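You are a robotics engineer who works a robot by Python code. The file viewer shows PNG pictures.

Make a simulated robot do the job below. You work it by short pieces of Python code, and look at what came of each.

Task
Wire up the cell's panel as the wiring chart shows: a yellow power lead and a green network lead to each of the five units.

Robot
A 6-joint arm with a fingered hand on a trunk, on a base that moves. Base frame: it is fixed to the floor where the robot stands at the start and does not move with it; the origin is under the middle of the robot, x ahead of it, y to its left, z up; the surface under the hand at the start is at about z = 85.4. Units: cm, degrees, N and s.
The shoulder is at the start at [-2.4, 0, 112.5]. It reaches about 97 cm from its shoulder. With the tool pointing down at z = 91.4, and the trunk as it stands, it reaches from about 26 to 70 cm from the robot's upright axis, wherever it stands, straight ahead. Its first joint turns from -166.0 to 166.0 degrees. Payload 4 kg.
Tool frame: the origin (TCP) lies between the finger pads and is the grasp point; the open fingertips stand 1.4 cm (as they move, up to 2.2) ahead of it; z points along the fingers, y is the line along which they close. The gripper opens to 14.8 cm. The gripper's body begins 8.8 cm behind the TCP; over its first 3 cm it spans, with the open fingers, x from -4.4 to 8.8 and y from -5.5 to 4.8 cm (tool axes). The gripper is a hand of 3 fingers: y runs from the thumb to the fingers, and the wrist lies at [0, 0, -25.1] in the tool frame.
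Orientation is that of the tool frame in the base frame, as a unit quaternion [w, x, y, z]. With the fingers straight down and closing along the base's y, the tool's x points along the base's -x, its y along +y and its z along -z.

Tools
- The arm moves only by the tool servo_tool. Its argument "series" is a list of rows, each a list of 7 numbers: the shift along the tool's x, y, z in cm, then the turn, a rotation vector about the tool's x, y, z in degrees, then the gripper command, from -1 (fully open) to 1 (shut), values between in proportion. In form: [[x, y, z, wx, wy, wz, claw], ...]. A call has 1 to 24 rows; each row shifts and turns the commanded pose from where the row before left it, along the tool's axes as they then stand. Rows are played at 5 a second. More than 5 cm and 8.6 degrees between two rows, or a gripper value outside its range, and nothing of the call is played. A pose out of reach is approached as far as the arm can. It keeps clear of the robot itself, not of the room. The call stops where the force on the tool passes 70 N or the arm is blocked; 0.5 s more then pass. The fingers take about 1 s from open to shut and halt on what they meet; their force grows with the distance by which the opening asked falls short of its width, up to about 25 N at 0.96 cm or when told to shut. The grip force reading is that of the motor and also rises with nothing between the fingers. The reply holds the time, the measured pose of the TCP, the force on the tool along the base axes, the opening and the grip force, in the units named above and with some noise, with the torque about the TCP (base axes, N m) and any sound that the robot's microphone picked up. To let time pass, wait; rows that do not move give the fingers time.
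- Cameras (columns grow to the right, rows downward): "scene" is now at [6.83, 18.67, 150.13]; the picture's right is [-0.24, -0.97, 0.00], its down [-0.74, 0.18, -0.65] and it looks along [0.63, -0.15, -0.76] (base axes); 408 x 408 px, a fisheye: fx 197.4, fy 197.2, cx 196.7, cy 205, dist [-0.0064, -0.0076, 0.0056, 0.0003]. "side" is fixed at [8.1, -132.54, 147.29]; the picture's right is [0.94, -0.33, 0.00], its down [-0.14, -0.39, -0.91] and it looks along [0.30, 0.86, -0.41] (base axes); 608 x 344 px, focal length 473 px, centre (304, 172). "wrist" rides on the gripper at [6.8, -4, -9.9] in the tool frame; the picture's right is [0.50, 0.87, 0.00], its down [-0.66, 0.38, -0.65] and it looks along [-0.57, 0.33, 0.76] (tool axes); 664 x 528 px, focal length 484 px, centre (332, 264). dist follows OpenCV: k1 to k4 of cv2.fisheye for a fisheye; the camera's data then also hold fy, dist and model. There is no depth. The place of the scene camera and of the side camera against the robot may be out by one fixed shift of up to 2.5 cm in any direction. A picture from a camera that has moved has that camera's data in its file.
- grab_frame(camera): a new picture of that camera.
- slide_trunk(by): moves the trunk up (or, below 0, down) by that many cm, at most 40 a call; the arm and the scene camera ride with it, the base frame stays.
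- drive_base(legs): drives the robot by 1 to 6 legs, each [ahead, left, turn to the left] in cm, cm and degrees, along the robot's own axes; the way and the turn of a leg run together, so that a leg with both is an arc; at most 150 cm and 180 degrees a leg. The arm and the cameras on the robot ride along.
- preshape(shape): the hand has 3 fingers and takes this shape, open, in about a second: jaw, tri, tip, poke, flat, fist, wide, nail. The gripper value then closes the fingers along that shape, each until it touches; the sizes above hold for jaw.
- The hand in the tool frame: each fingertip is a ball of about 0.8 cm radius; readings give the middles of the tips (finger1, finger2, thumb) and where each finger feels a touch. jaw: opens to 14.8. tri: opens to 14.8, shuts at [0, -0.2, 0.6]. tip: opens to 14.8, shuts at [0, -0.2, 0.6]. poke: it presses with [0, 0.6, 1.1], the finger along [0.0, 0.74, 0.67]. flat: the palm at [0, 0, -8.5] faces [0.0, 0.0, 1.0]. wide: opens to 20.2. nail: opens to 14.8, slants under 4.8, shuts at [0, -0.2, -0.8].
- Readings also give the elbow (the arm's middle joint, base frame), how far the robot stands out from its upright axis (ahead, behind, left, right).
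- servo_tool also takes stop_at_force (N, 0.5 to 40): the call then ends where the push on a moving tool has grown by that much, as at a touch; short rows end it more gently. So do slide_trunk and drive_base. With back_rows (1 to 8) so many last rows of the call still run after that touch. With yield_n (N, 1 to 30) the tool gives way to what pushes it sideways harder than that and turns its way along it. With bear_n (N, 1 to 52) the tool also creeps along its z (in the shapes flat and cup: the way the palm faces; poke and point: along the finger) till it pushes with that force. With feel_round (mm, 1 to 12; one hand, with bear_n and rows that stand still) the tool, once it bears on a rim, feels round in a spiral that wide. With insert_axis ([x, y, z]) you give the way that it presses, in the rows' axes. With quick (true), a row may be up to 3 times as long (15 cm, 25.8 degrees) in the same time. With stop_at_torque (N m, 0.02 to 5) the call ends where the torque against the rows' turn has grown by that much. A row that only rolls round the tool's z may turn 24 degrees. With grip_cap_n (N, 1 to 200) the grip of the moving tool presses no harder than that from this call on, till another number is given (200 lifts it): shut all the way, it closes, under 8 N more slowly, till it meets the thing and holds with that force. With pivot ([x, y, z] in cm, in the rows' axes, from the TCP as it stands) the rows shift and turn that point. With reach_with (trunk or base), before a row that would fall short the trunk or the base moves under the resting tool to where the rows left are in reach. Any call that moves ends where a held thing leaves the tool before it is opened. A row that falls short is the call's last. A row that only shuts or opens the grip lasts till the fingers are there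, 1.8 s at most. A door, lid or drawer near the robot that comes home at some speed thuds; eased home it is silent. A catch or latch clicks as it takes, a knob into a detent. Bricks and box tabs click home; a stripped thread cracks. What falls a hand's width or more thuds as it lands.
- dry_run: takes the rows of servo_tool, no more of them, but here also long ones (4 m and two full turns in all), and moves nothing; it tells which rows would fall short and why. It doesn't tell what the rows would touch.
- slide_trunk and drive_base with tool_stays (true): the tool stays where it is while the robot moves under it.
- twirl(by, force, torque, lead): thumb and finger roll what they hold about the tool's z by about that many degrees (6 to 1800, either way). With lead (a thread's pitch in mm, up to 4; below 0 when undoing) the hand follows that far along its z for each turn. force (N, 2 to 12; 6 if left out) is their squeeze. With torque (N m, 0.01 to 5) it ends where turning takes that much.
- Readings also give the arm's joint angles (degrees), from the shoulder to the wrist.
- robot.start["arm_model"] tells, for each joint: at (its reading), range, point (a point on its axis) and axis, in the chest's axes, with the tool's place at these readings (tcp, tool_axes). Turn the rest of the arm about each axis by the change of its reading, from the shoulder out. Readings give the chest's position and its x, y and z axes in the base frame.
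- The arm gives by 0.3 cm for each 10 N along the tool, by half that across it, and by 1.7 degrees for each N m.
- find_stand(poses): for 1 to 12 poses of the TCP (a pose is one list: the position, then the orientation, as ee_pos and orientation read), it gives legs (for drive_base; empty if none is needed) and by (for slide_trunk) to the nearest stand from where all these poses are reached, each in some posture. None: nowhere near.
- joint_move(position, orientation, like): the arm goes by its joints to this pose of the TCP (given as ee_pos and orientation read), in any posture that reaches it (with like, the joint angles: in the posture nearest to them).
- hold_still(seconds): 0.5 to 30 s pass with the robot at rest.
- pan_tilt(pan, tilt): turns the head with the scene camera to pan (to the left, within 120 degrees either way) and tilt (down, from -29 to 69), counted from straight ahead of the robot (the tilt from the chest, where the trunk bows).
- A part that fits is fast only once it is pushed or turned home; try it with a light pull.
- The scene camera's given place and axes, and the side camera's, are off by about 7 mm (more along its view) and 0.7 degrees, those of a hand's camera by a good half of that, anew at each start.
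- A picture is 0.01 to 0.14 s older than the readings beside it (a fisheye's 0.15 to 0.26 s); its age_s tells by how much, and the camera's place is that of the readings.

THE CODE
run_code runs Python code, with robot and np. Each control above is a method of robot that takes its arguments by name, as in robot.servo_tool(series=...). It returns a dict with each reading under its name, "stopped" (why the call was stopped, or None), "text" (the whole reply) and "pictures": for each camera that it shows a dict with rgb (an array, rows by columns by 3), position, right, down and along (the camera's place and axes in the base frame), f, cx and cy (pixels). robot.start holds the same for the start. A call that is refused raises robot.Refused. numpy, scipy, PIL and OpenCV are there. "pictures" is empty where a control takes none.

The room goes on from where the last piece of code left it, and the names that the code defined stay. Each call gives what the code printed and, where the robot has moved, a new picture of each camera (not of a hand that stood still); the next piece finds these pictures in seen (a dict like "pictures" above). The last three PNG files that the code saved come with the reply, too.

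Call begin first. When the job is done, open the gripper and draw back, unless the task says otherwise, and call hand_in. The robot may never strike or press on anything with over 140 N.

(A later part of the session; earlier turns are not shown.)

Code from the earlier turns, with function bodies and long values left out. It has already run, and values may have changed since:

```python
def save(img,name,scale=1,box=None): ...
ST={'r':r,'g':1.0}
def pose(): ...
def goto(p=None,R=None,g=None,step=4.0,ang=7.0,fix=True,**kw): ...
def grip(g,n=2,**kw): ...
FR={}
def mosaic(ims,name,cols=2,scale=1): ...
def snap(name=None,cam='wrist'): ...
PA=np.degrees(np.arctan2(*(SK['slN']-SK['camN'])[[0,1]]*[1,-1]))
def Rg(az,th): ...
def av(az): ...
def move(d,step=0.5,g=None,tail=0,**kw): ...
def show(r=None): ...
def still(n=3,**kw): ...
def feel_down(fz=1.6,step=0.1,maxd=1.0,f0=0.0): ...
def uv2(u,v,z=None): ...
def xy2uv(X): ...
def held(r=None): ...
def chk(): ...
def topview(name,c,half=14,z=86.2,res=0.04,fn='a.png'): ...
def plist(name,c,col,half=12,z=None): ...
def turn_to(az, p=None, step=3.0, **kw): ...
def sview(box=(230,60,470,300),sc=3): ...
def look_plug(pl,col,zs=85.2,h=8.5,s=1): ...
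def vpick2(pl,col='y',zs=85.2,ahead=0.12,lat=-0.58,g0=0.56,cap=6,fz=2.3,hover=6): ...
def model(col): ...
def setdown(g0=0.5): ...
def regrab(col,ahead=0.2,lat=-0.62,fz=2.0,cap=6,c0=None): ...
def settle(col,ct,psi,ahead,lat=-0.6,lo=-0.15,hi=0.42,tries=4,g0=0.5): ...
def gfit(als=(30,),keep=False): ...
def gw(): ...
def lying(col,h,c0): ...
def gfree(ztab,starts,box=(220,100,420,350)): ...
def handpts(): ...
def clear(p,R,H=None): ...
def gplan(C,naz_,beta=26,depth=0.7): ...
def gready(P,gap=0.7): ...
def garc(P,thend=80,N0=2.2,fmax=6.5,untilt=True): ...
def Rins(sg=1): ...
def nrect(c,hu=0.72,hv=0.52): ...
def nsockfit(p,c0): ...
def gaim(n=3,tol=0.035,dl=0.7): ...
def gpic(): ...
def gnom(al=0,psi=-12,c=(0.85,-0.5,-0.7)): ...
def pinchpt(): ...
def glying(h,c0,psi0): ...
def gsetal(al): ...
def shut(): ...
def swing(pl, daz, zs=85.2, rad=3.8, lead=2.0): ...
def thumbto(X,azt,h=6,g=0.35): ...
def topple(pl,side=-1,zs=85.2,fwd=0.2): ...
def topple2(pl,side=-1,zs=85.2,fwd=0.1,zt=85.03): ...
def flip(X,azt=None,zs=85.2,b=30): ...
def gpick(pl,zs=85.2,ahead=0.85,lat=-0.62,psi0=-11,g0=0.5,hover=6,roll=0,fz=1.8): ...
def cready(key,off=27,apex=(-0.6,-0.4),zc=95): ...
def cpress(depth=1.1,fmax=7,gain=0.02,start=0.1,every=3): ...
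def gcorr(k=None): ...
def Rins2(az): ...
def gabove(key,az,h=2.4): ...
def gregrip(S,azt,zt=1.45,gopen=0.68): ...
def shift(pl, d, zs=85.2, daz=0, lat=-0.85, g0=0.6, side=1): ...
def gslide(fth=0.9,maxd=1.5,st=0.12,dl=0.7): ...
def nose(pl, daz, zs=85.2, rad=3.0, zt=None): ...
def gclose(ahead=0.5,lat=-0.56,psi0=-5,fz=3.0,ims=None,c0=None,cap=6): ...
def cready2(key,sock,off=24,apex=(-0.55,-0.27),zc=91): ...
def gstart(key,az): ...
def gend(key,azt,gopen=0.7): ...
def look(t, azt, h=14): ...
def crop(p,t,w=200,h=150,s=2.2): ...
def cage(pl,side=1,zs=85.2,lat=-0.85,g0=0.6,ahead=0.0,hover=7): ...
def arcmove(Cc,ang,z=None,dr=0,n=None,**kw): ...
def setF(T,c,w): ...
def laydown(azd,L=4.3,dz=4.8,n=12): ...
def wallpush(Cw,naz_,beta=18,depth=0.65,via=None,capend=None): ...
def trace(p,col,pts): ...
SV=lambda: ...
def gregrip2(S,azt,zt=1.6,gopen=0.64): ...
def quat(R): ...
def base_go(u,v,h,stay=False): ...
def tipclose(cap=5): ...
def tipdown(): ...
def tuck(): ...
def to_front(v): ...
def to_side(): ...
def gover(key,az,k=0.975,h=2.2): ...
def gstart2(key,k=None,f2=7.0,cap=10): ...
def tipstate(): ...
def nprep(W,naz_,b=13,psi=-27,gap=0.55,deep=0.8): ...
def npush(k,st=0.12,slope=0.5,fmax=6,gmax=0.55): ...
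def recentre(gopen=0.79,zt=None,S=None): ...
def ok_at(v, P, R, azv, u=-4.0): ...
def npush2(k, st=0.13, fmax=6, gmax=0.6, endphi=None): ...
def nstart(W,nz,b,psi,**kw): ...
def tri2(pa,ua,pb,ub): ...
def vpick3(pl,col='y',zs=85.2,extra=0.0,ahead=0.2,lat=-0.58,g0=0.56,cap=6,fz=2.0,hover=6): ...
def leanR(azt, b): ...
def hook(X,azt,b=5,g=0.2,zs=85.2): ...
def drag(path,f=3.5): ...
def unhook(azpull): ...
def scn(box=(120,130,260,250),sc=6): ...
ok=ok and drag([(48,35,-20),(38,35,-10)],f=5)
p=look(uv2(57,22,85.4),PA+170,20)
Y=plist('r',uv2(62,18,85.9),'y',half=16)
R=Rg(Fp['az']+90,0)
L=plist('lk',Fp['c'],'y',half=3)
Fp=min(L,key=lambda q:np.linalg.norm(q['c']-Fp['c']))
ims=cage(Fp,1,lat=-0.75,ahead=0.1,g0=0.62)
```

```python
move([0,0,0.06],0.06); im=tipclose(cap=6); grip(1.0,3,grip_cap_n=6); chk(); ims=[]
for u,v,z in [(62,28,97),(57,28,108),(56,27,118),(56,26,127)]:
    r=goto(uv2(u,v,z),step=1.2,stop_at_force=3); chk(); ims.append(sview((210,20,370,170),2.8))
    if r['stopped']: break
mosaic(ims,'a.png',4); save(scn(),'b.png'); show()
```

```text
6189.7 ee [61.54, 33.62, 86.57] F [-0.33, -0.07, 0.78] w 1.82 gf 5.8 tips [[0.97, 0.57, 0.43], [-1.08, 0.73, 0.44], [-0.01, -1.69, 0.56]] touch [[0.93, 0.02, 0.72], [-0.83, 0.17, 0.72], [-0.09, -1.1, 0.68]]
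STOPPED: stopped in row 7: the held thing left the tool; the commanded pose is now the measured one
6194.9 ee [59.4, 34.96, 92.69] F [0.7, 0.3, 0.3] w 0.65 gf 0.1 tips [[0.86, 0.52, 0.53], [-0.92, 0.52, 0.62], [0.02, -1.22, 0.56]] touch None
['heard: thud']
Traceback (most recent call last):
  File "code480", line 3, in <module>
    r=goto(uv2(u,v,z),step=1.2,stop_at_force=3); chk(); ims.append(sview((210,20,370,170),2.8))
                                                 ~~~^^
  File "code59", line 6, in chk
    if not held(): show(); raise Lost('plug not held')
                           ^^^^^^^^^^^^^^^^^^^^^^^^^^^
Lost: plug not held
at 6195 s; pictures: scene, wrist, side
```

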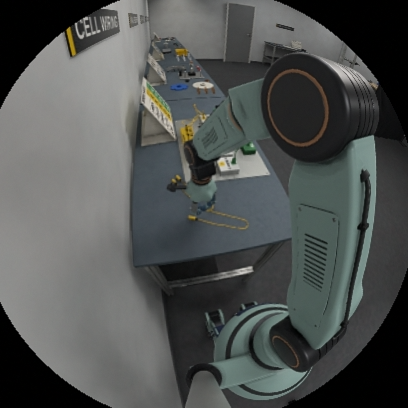

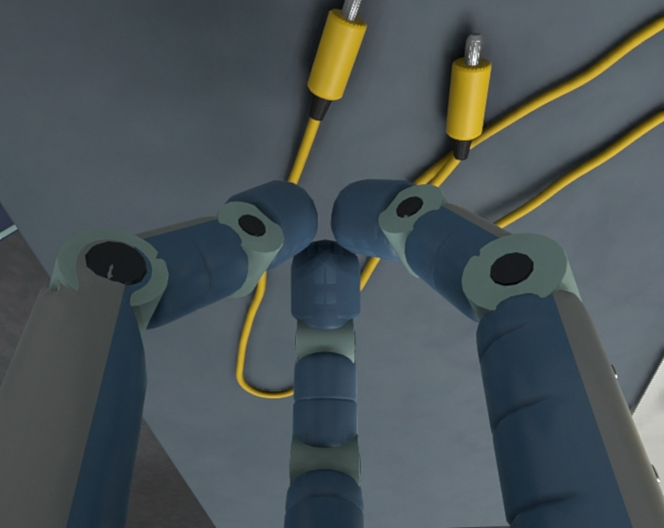

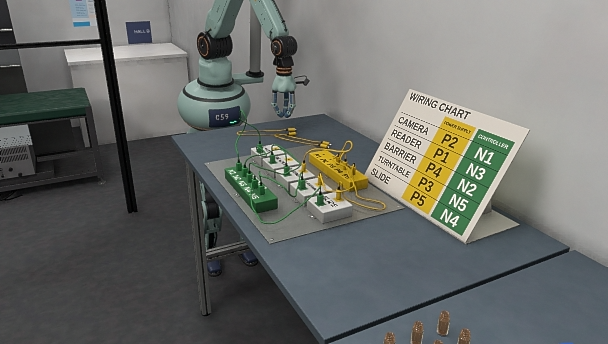

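```python
move([0,0,3],1); grip(0.6,4); goto(uv2(65.5,26.5,95.5),step=1.5); still(2); snap('lk'); L=plist('lk',uv2(66,26,85.9),'y',half=5)
Fp=max(L,key=lambda q:xy2uv(q['c'])[1])
if abs((Fp['az']+20+180)%360-180)>90: Fp['az']-=180
ims=shift(Fp,uv2(1,6.5,0),daz=15); mosaic(ims,'a.png',3)
still(2); snap('lk'); L=plist('lk',uv2(66,30,85.9),'y',half=6)
```

```text
plug [66.38 26.07] az -16.7 2.77 1.33
  plug [64.44 21.64] az 2.9 2.85 1.02
6203.5 ee [61.91, 33.86, 93.69] F [-0.03, 0.02, 0.01] w 2.95 gf 0.0 tips [[1.9, 1.16, 0.64], [-2.02, 1.09, 0.67], [0.01, -2.3, 0.62]] touch None
touch True -0.09000000000000341 [None, [-1.93, 1.03, 1.53], [-0.21, -2.48, 1.58]]
  plug [67.63 31.62] az 6.5 2.74 1.32
at 6225 s; pictures: scene, wrist, side, a.png
```

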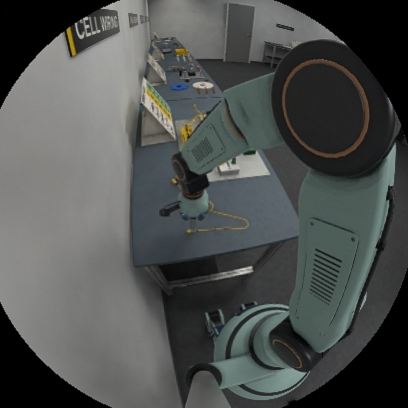

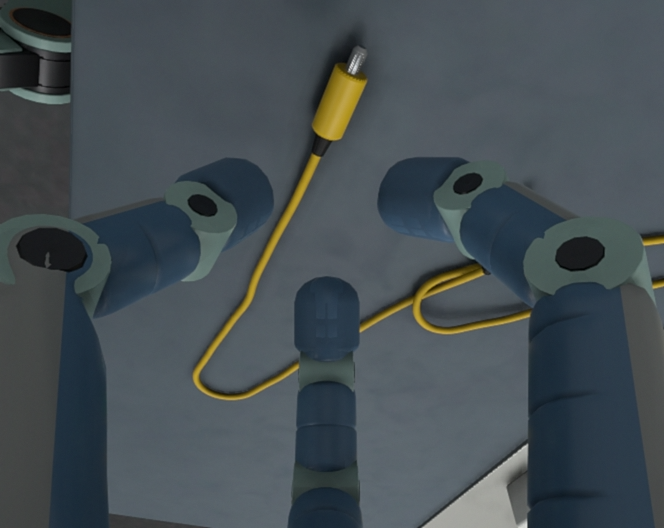

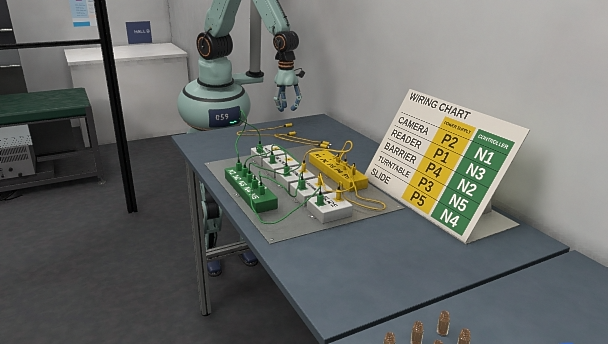

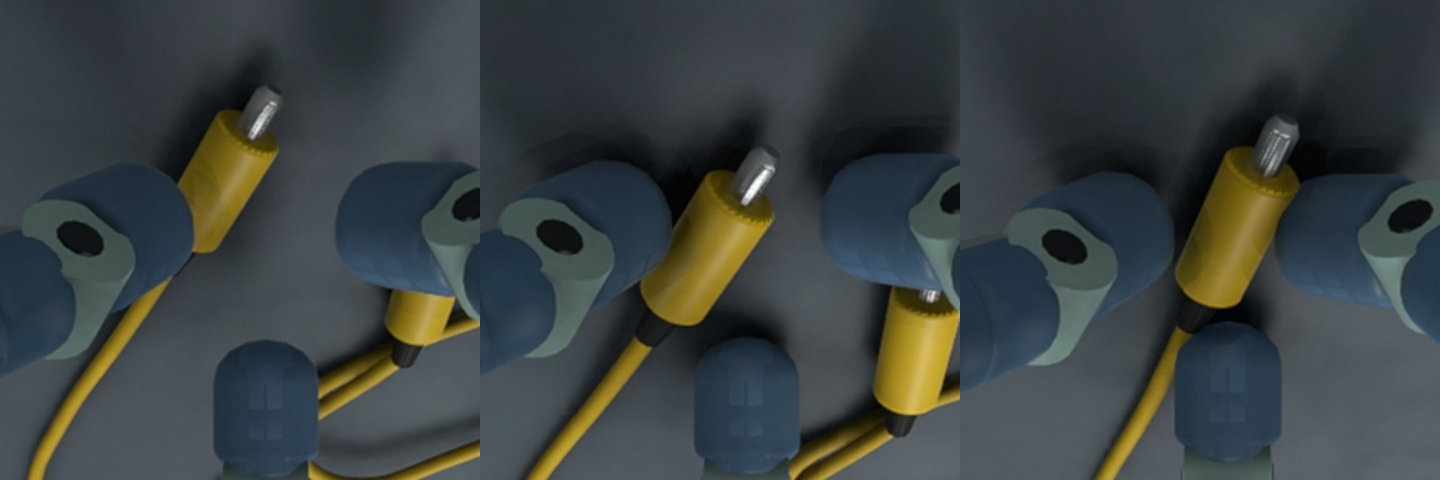

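```python
q=look_plug(L[0],'y',85.2)
vpick2(q,'y',85.2,ahead=0.1,lat=-0.58,g0=0.56,cap=7); ims=[]
for u,v,z in [(64,30,96),(59,29,107),(57,27,117),(57,26,125)]:
    r=goto(uv2(u,v,z),step=1.2,stop_at_force=3); chk(); ims.append(sview((210,20,370,170),2.8))
    if r['stopped']: break
mosaic(ims,'a.png',4); save(scn(),'b.png'); show()
```

```text
plug [67.67 31.76] az 7.1 2.77 1.33 moved [0.02 0.15]
touch at 84.93 [[1.55, 0.99, -0.02], [-1.63, 1.0, 0.01], None]
lying c [ 0.12 -0.62 -0.44] psi 0.2 k 0.984 rms 0.22
6247.4 ee [62.78, 39.89, 84.93] F [0.14, 0.17, 2.69] w 1.75 gf 4.8 tips [[1.13, 0.65, -1.03], [-1.19, 0.81, -0.91], [-0.01, -1.64, -0.92]] touch [[1.02, 0.12, -0.88], [-0.89, 0.32, -0.84], [0.03, -1.1, -0.84]]
6249.4 ee [62.79, 39.79, 85.72] F [0.25, -0.22, 0.46] w 1.62 gf 4.8 tips [[1.22, 0.69, -0.8], [-1.3, 0.68, -0.91], [-0.01, -1.68, -0.82]] touch [[1.09, -0.02, -0.8], [-0.91, 0.25, -0.85], [0.1, -1.13, -0.74]]
lying c [ 0.34 -0.55 -0.74] psi -6.9 k 0.964 rms 0.22
goto err 0.31095505653127825 0.11462103952802251
6268.0 ee [53.14, 33.58, 125.18] F [-0.2, 0.3, 0.0] w 1.61 gf 5.2 tips [[1.19, 0.62, -0.9], [-1.3, 0.68, -0.91], [-0.03, -1.68, -0.87]] touch [[1.1, 0.01, -0.81], [-0.94, 0.26, -0.73], [0.09, -1.19, -0.86]]
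at 6268 s; pictures: scene, wrist, side, pick.png, a.png, b.png
```

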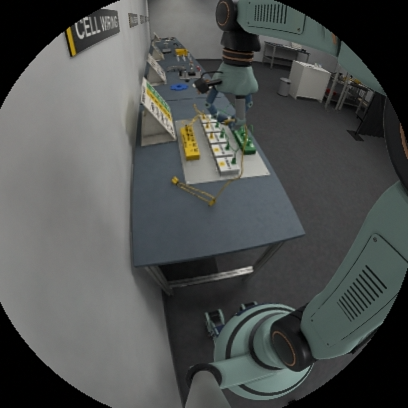

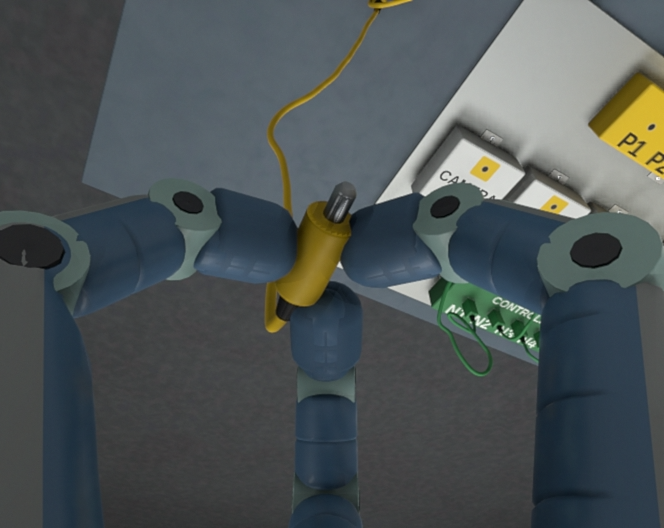

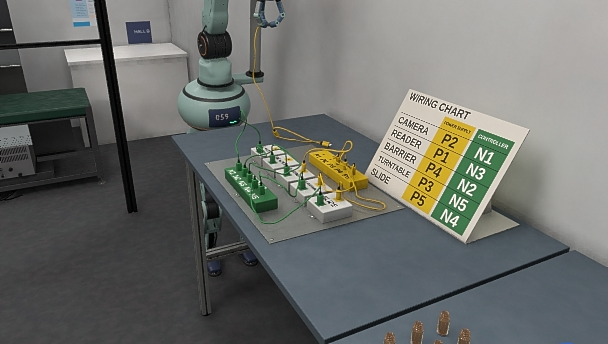

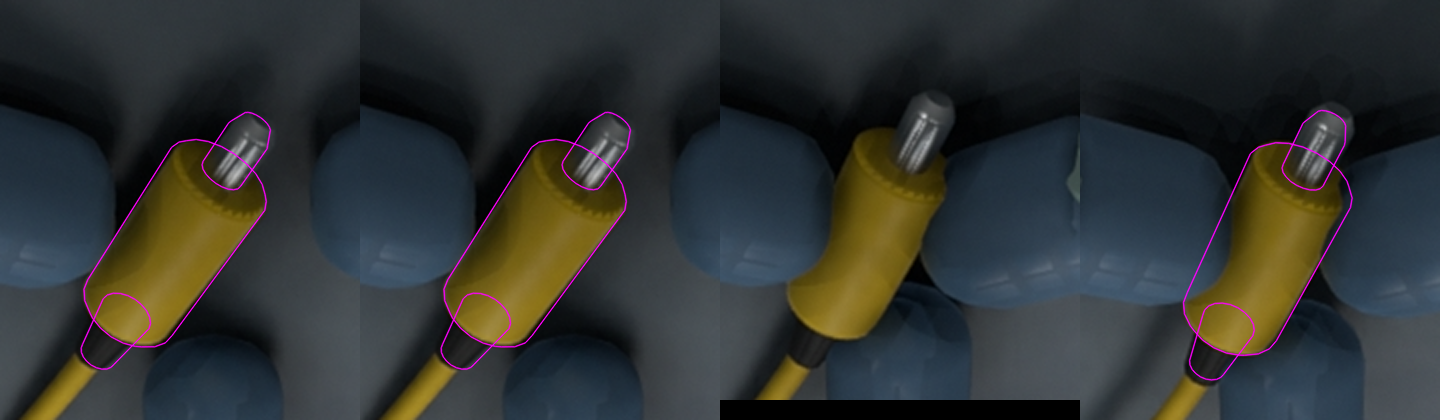

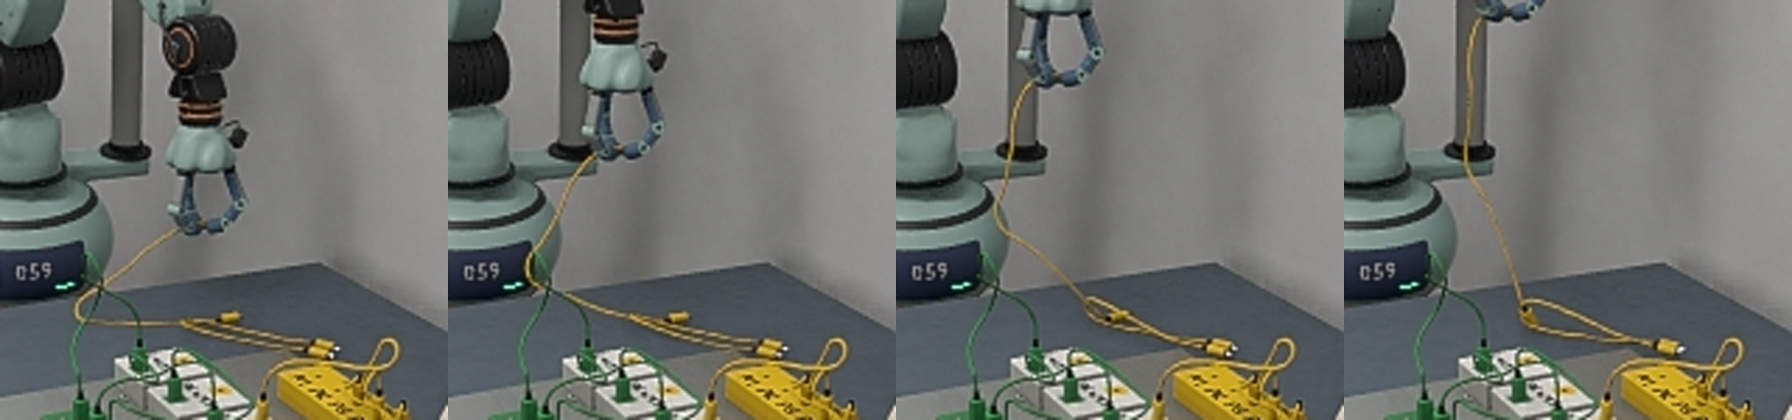

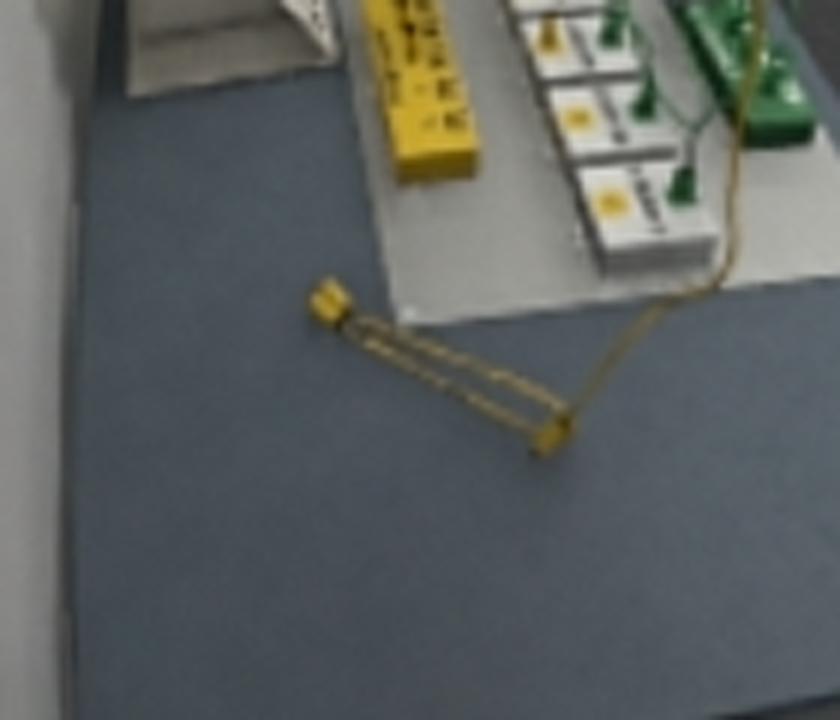

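```python
ims=[]
for u,v,z in [(57,26,128),(57,26,131),(55,27,134)]:
    r=goto(uv2(u,v,z),step=0.8,stop_at_force=3,); still(2); chk(); ims.append(sview((235,70,345,160),5.2))
    if r['stopped']: break
mosaic(ims,'a.png',3); save(scn(),'b.png'); show()
```

```text
goto err 0.4129945028603569 0.0
goto err 0.31168807556702216 0.0
6275.6 ee [50.99, 34.08, 133.93] F [-0.02, -0.08, -0.61] w 1.6 gf 5.8 tips [[1.19, 0.62, -0.9], [-1.19, 0.68, -0.96], [0.0, -1.63, -0.92]] touch [[1.27, 0.0, -0.6], [-0.96, 0.08, -0.14], [0.1, -1.07, -0.56]]
at 6276 s; pictures: scene, wrist, side, a.png, b.png
```

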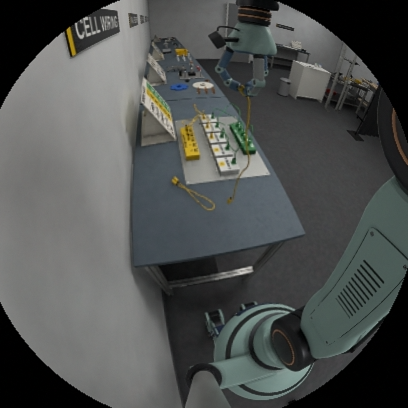

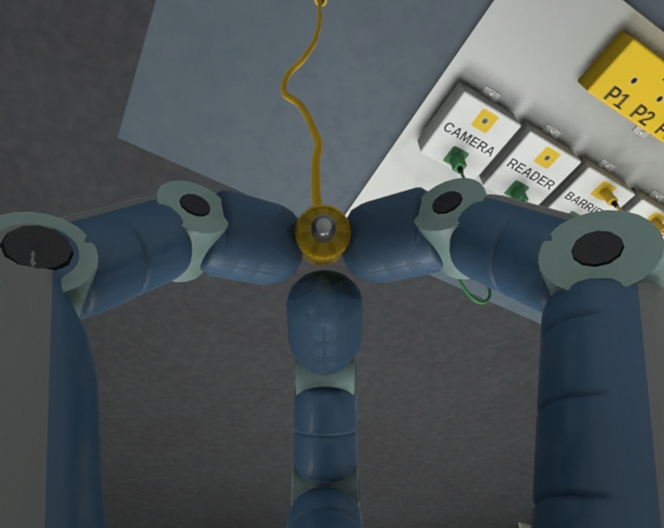

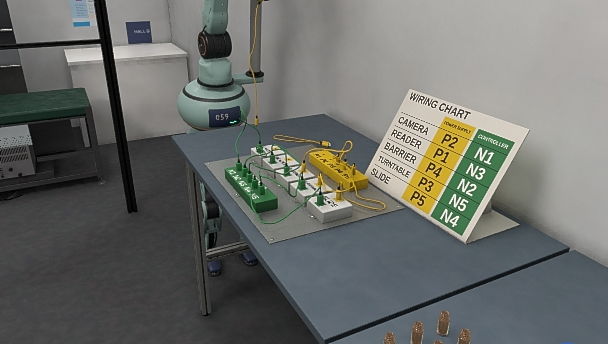

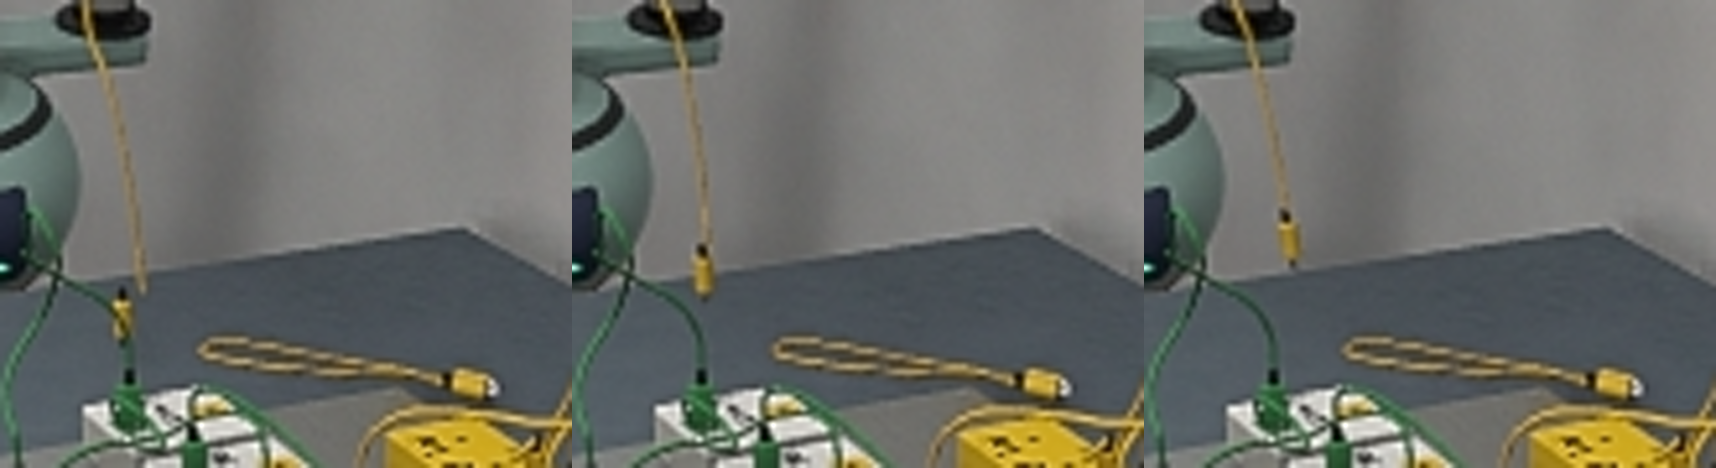

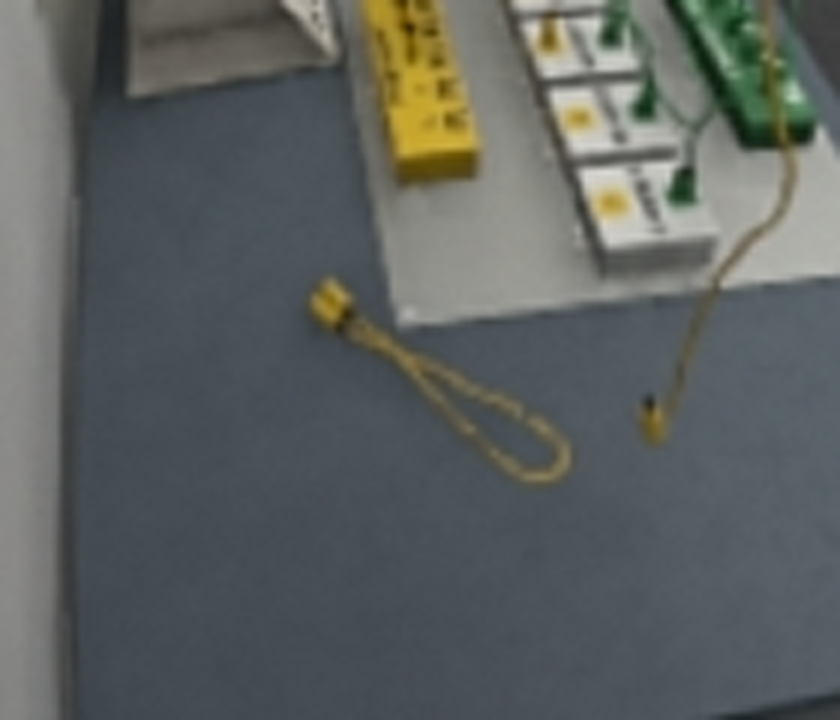

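```python
ims=[]
for u,v,z,a in [(49,34,132,100),(48.5,33.5,127,110),(44,28,122,125),(38,20,111,155),(32,22,101,185),(29,31,89,212)]:
    r=goto(uv2(u,v,z),Rg(PA+a,0),step=1.0,ang=4); ims.append(sview((160,40,330,170),2.6))
    if r['stopped'] or not held(): break
mosaic(ims,'a.png',3); save(scn((130,140,310,260),5),'b.png'); show()
```

```text
goto err 0.30024159315765697 0.4923430830741073
6295.5 ee [24.48, 34.62, 88.92] F [0.3, -0.1, 0.4] w 1.27 gf 7.1 tips [[1.15, 0.69, -0.92], [-0.77, 0.31, -1.22], [-0.03, -1.57, -0.78]] touch [[1.0, 0.02, -0.35], [-0.17, 0.0, -0.62], [0.43, -0.98, -0.41]]
at 6295 s; pictures: scene, wrist, side, a.png, b.png
```

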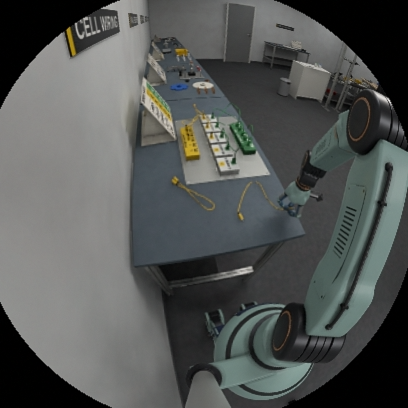

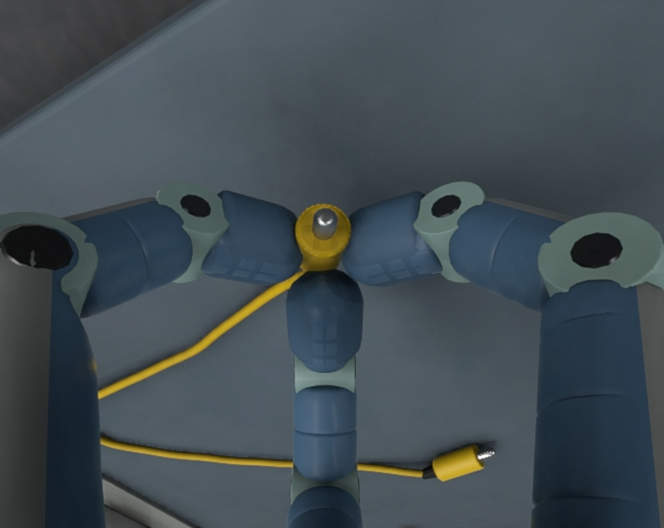

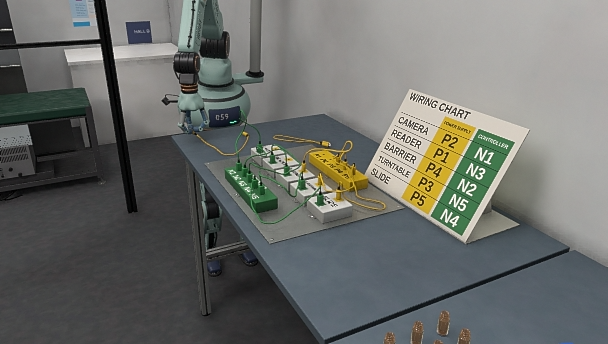

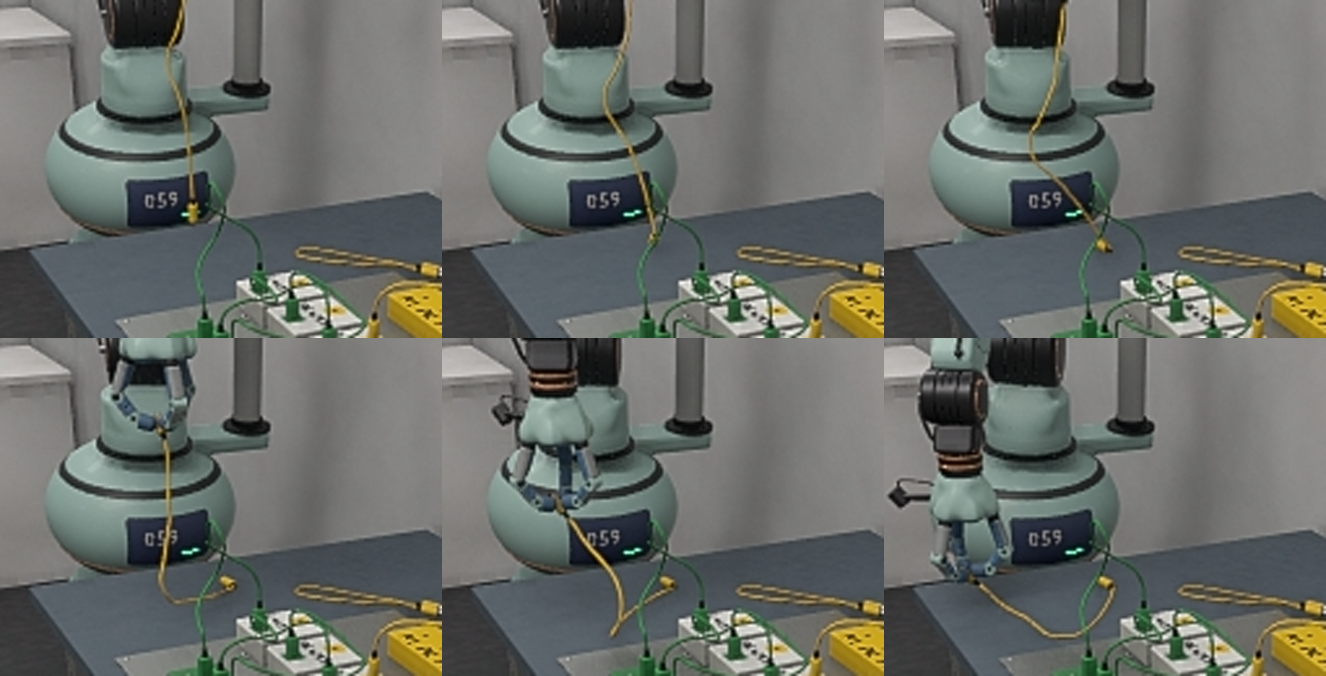

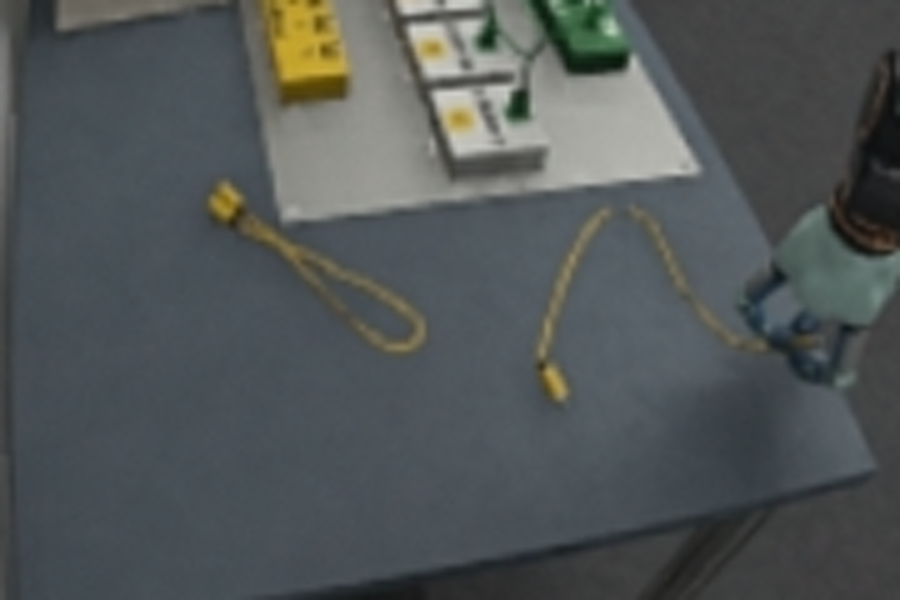

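```python
goto(uv2(32,29,87.5),step=0.6); ok,f=feel_down(0.9,0.2,2.0); print(ok,pose()[0][2]); grip(0.75,2); grip(0.5,3); move([0,0,12],1.5,tail=1)
grip(-0.3,3); p=look(uv2(48,22,85.4),PA+170,30); FR['r']=p; topview('r',uv2(50,20,85.4),half=26,z=85.4,res=0.06)
Y=plist('r',uv2(50,20,85.9),'y',half=25); show()
```

```text
True 85.81
  plug [47.93 28.87] az 107.4 2.83 1.34
  plug [31.26 29.21] az 129.8 2.82 1.44
  plug [62.97 -6.01] az -25.4 3.15 1.98
6315.1 ee [35.83, 44.21, 115.25] F [-0.23, -0.03, 0.28] w 9.55 gf 0.0 tips [[4.79, 2.79, 0.59], [-4.81, 2.78, 0.56], [-0.04, -5.58, 0.6]] touch None
at 6315 s; pictures: scene, wrist, side, a.png
```

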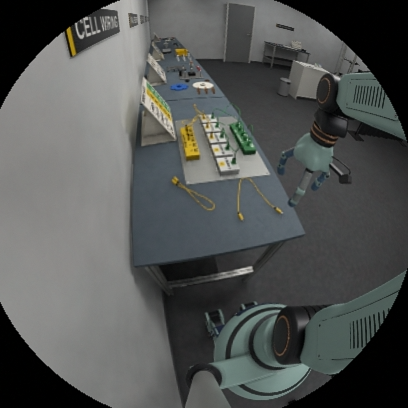

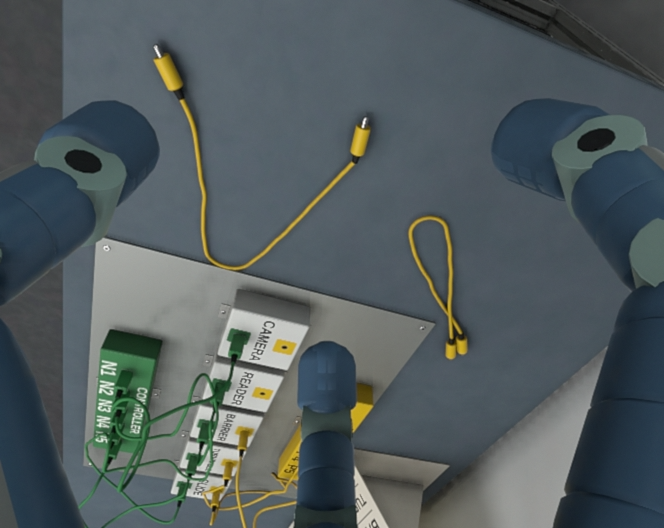

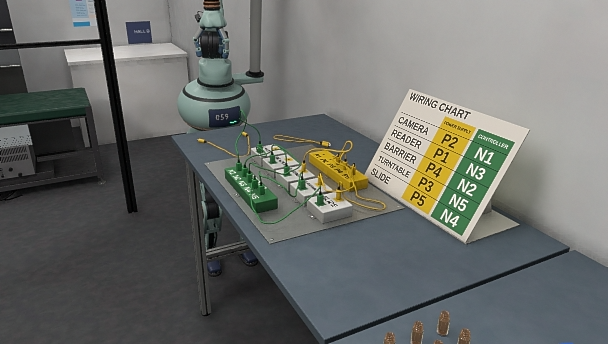

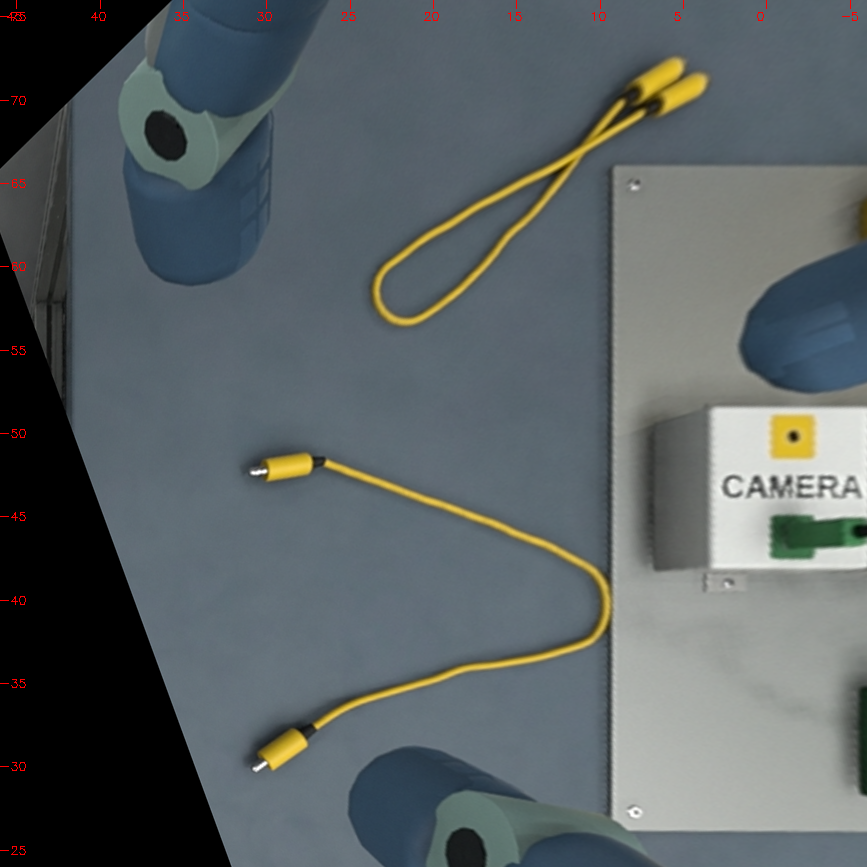

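```python
ims=hook(uv2(59.0,21.3,0),PA-60); ST['zh']-=0.02
ok=drag([(57.5,28,-60),(57,36,-62)],f=6); unhook(PA+95); save(scn((130,140,310,260),5),'b.png'); mosaic(ims,'a.png',2)
```

```text
touch True 85.98300111876748 [None, None, [0.04, -3.97, 1.37]]
[ 0.7 -1.7  3. ] [ 0.6  0.2 -0.4]
at 6348 s; pictures: scene, wrist, side, b.png, a.png
```

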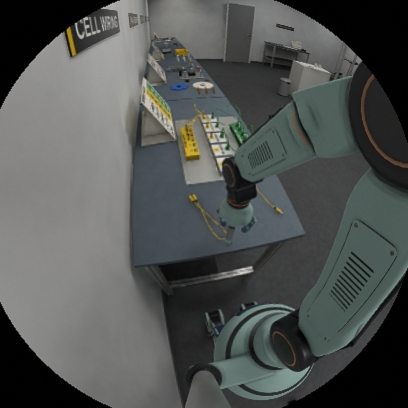

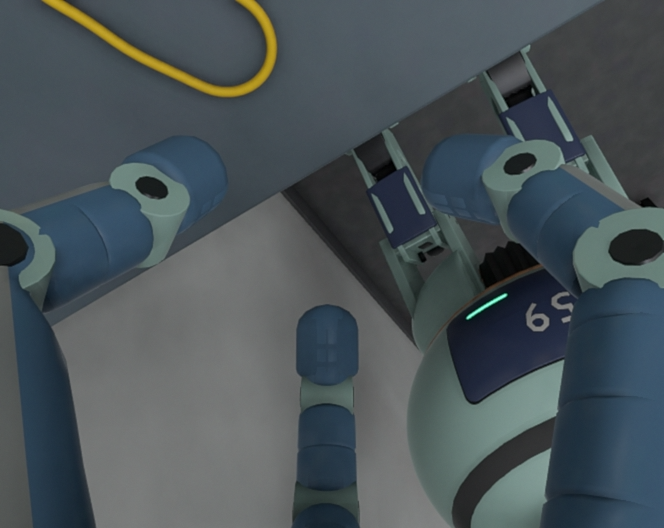

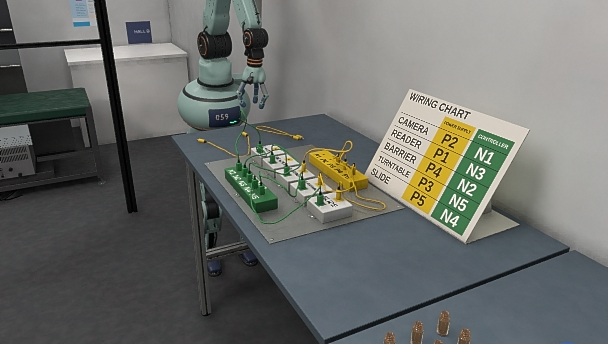

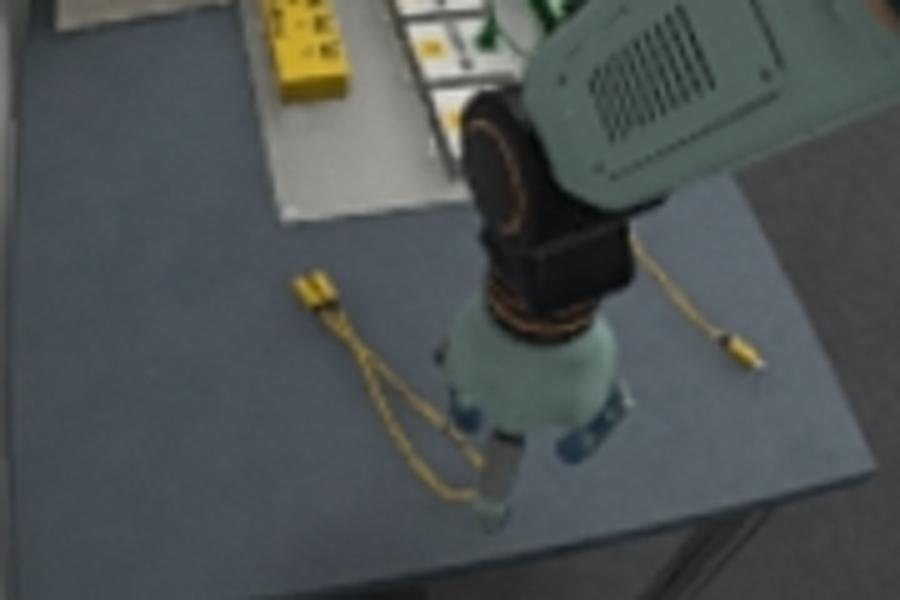

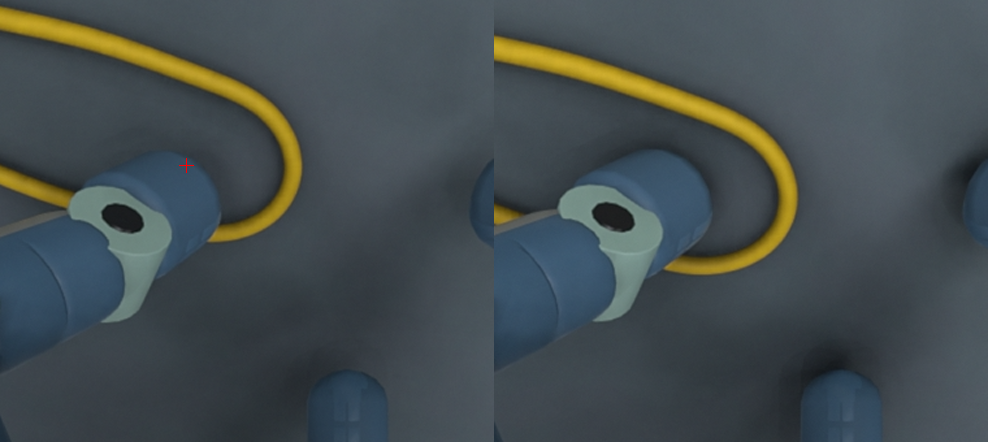

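```python
to_front(20); show()
grip(-0.2,3); p=look(uv2(44,24,85.4),PA+215,22); FR['r']=p; topview('r',uv2(46,22,85.4),half=22,z=85.4,res=0.05)
Y=plist('r',uv2(44,26,85.9),'y',half=16)
```

```text
base None [47.23 83.83] -89.9413381111635 [47.01 44.34]
base None [-3.82 85.07] -89.7413381111635 [-3.97 45.38]
None
base None [-7.08 60.73] -0.34133811116350277 [32.59 60.29]
base None [-4.55 27.37] 0.15866188883649723 [34.79 27.14]
base None [-3.98 20.46] 7.5 [32.57, 24.37, 112.1]
6374.1 ee [32.57, 24.37, 112.1] F [-0.1, -0.5, 1.4] w 5.96 gf 0.0 tips [[3.18, 1.89, 0.53], [-3.18, 1.89, 0.6], [0.01, -3.78, 0.62]] touch None
  plug [47.66 28.97] az 109.0 2.82 1.61
  plug [31.23 28.93] az 126.5 2.2 1.32
at 6377 s; pictures: scene, wrist, side, a.png
```

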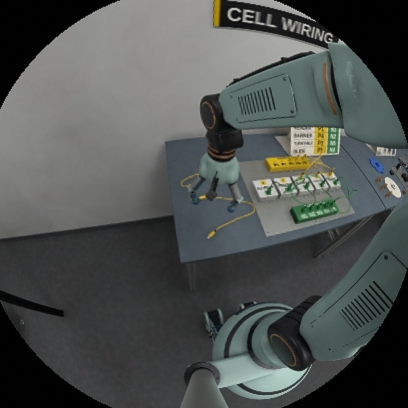

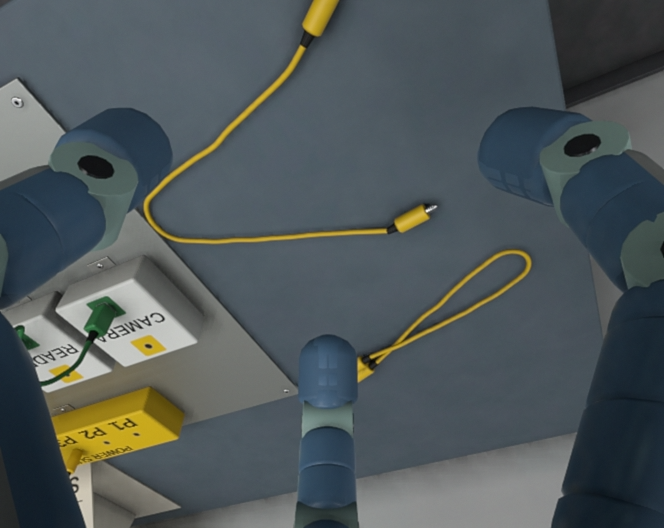

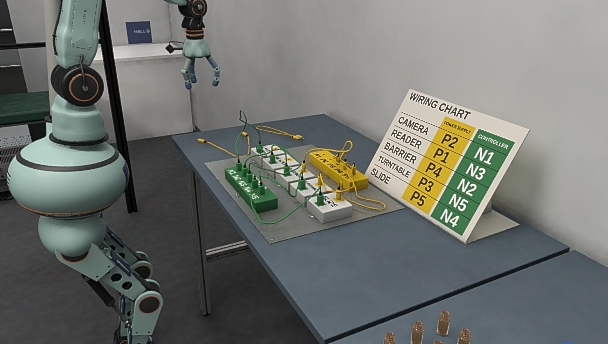

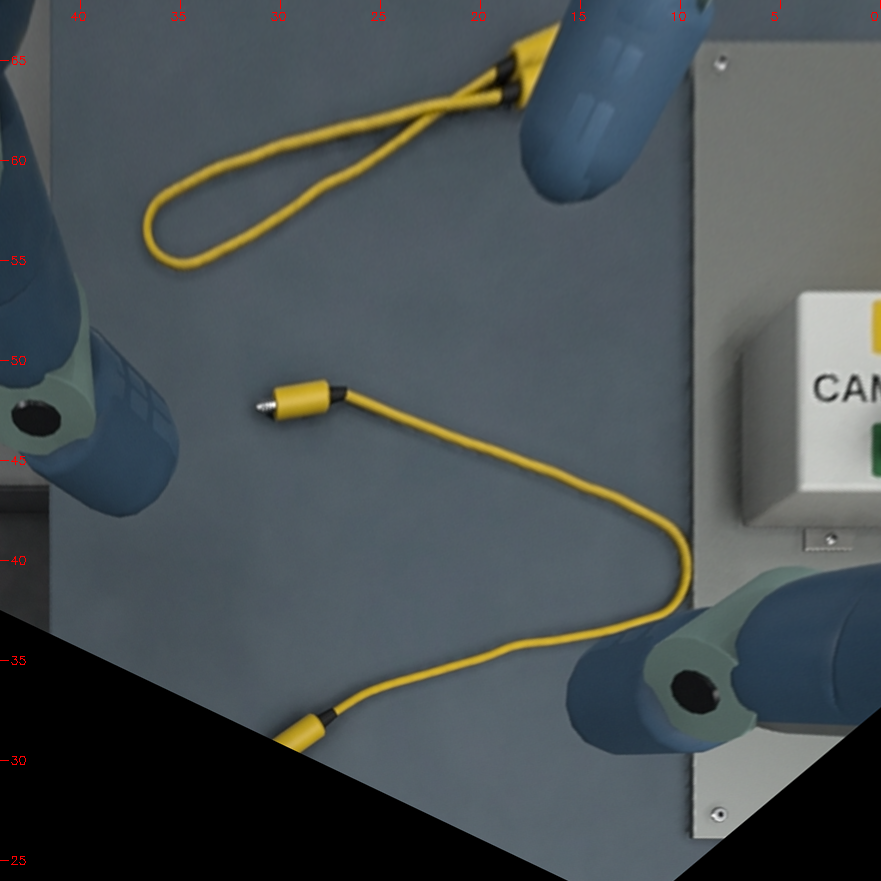

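```python
Np=Y[0]; q=look_plug(Np,'y',85.2)
im=nose(q,-44)
B=dict(c=q['c']-1.9*av(q['az'])+1.9*av(q['az']-36),az=q['az']-36)
p=look(B['c'],B['az']+90,9); FR['y3']=p
Y=plist('y3',B['c'],'y',half=5)
```

```text
plug [48.11 28.9 ] az 107.5 2.81 1.35 moved [ 0.46 -0.01]
touch True 84.89
  plug [49.74 28.69] az 78.5 2.83 1.33
at 6405 s; pictures: scene, wrist, side
```

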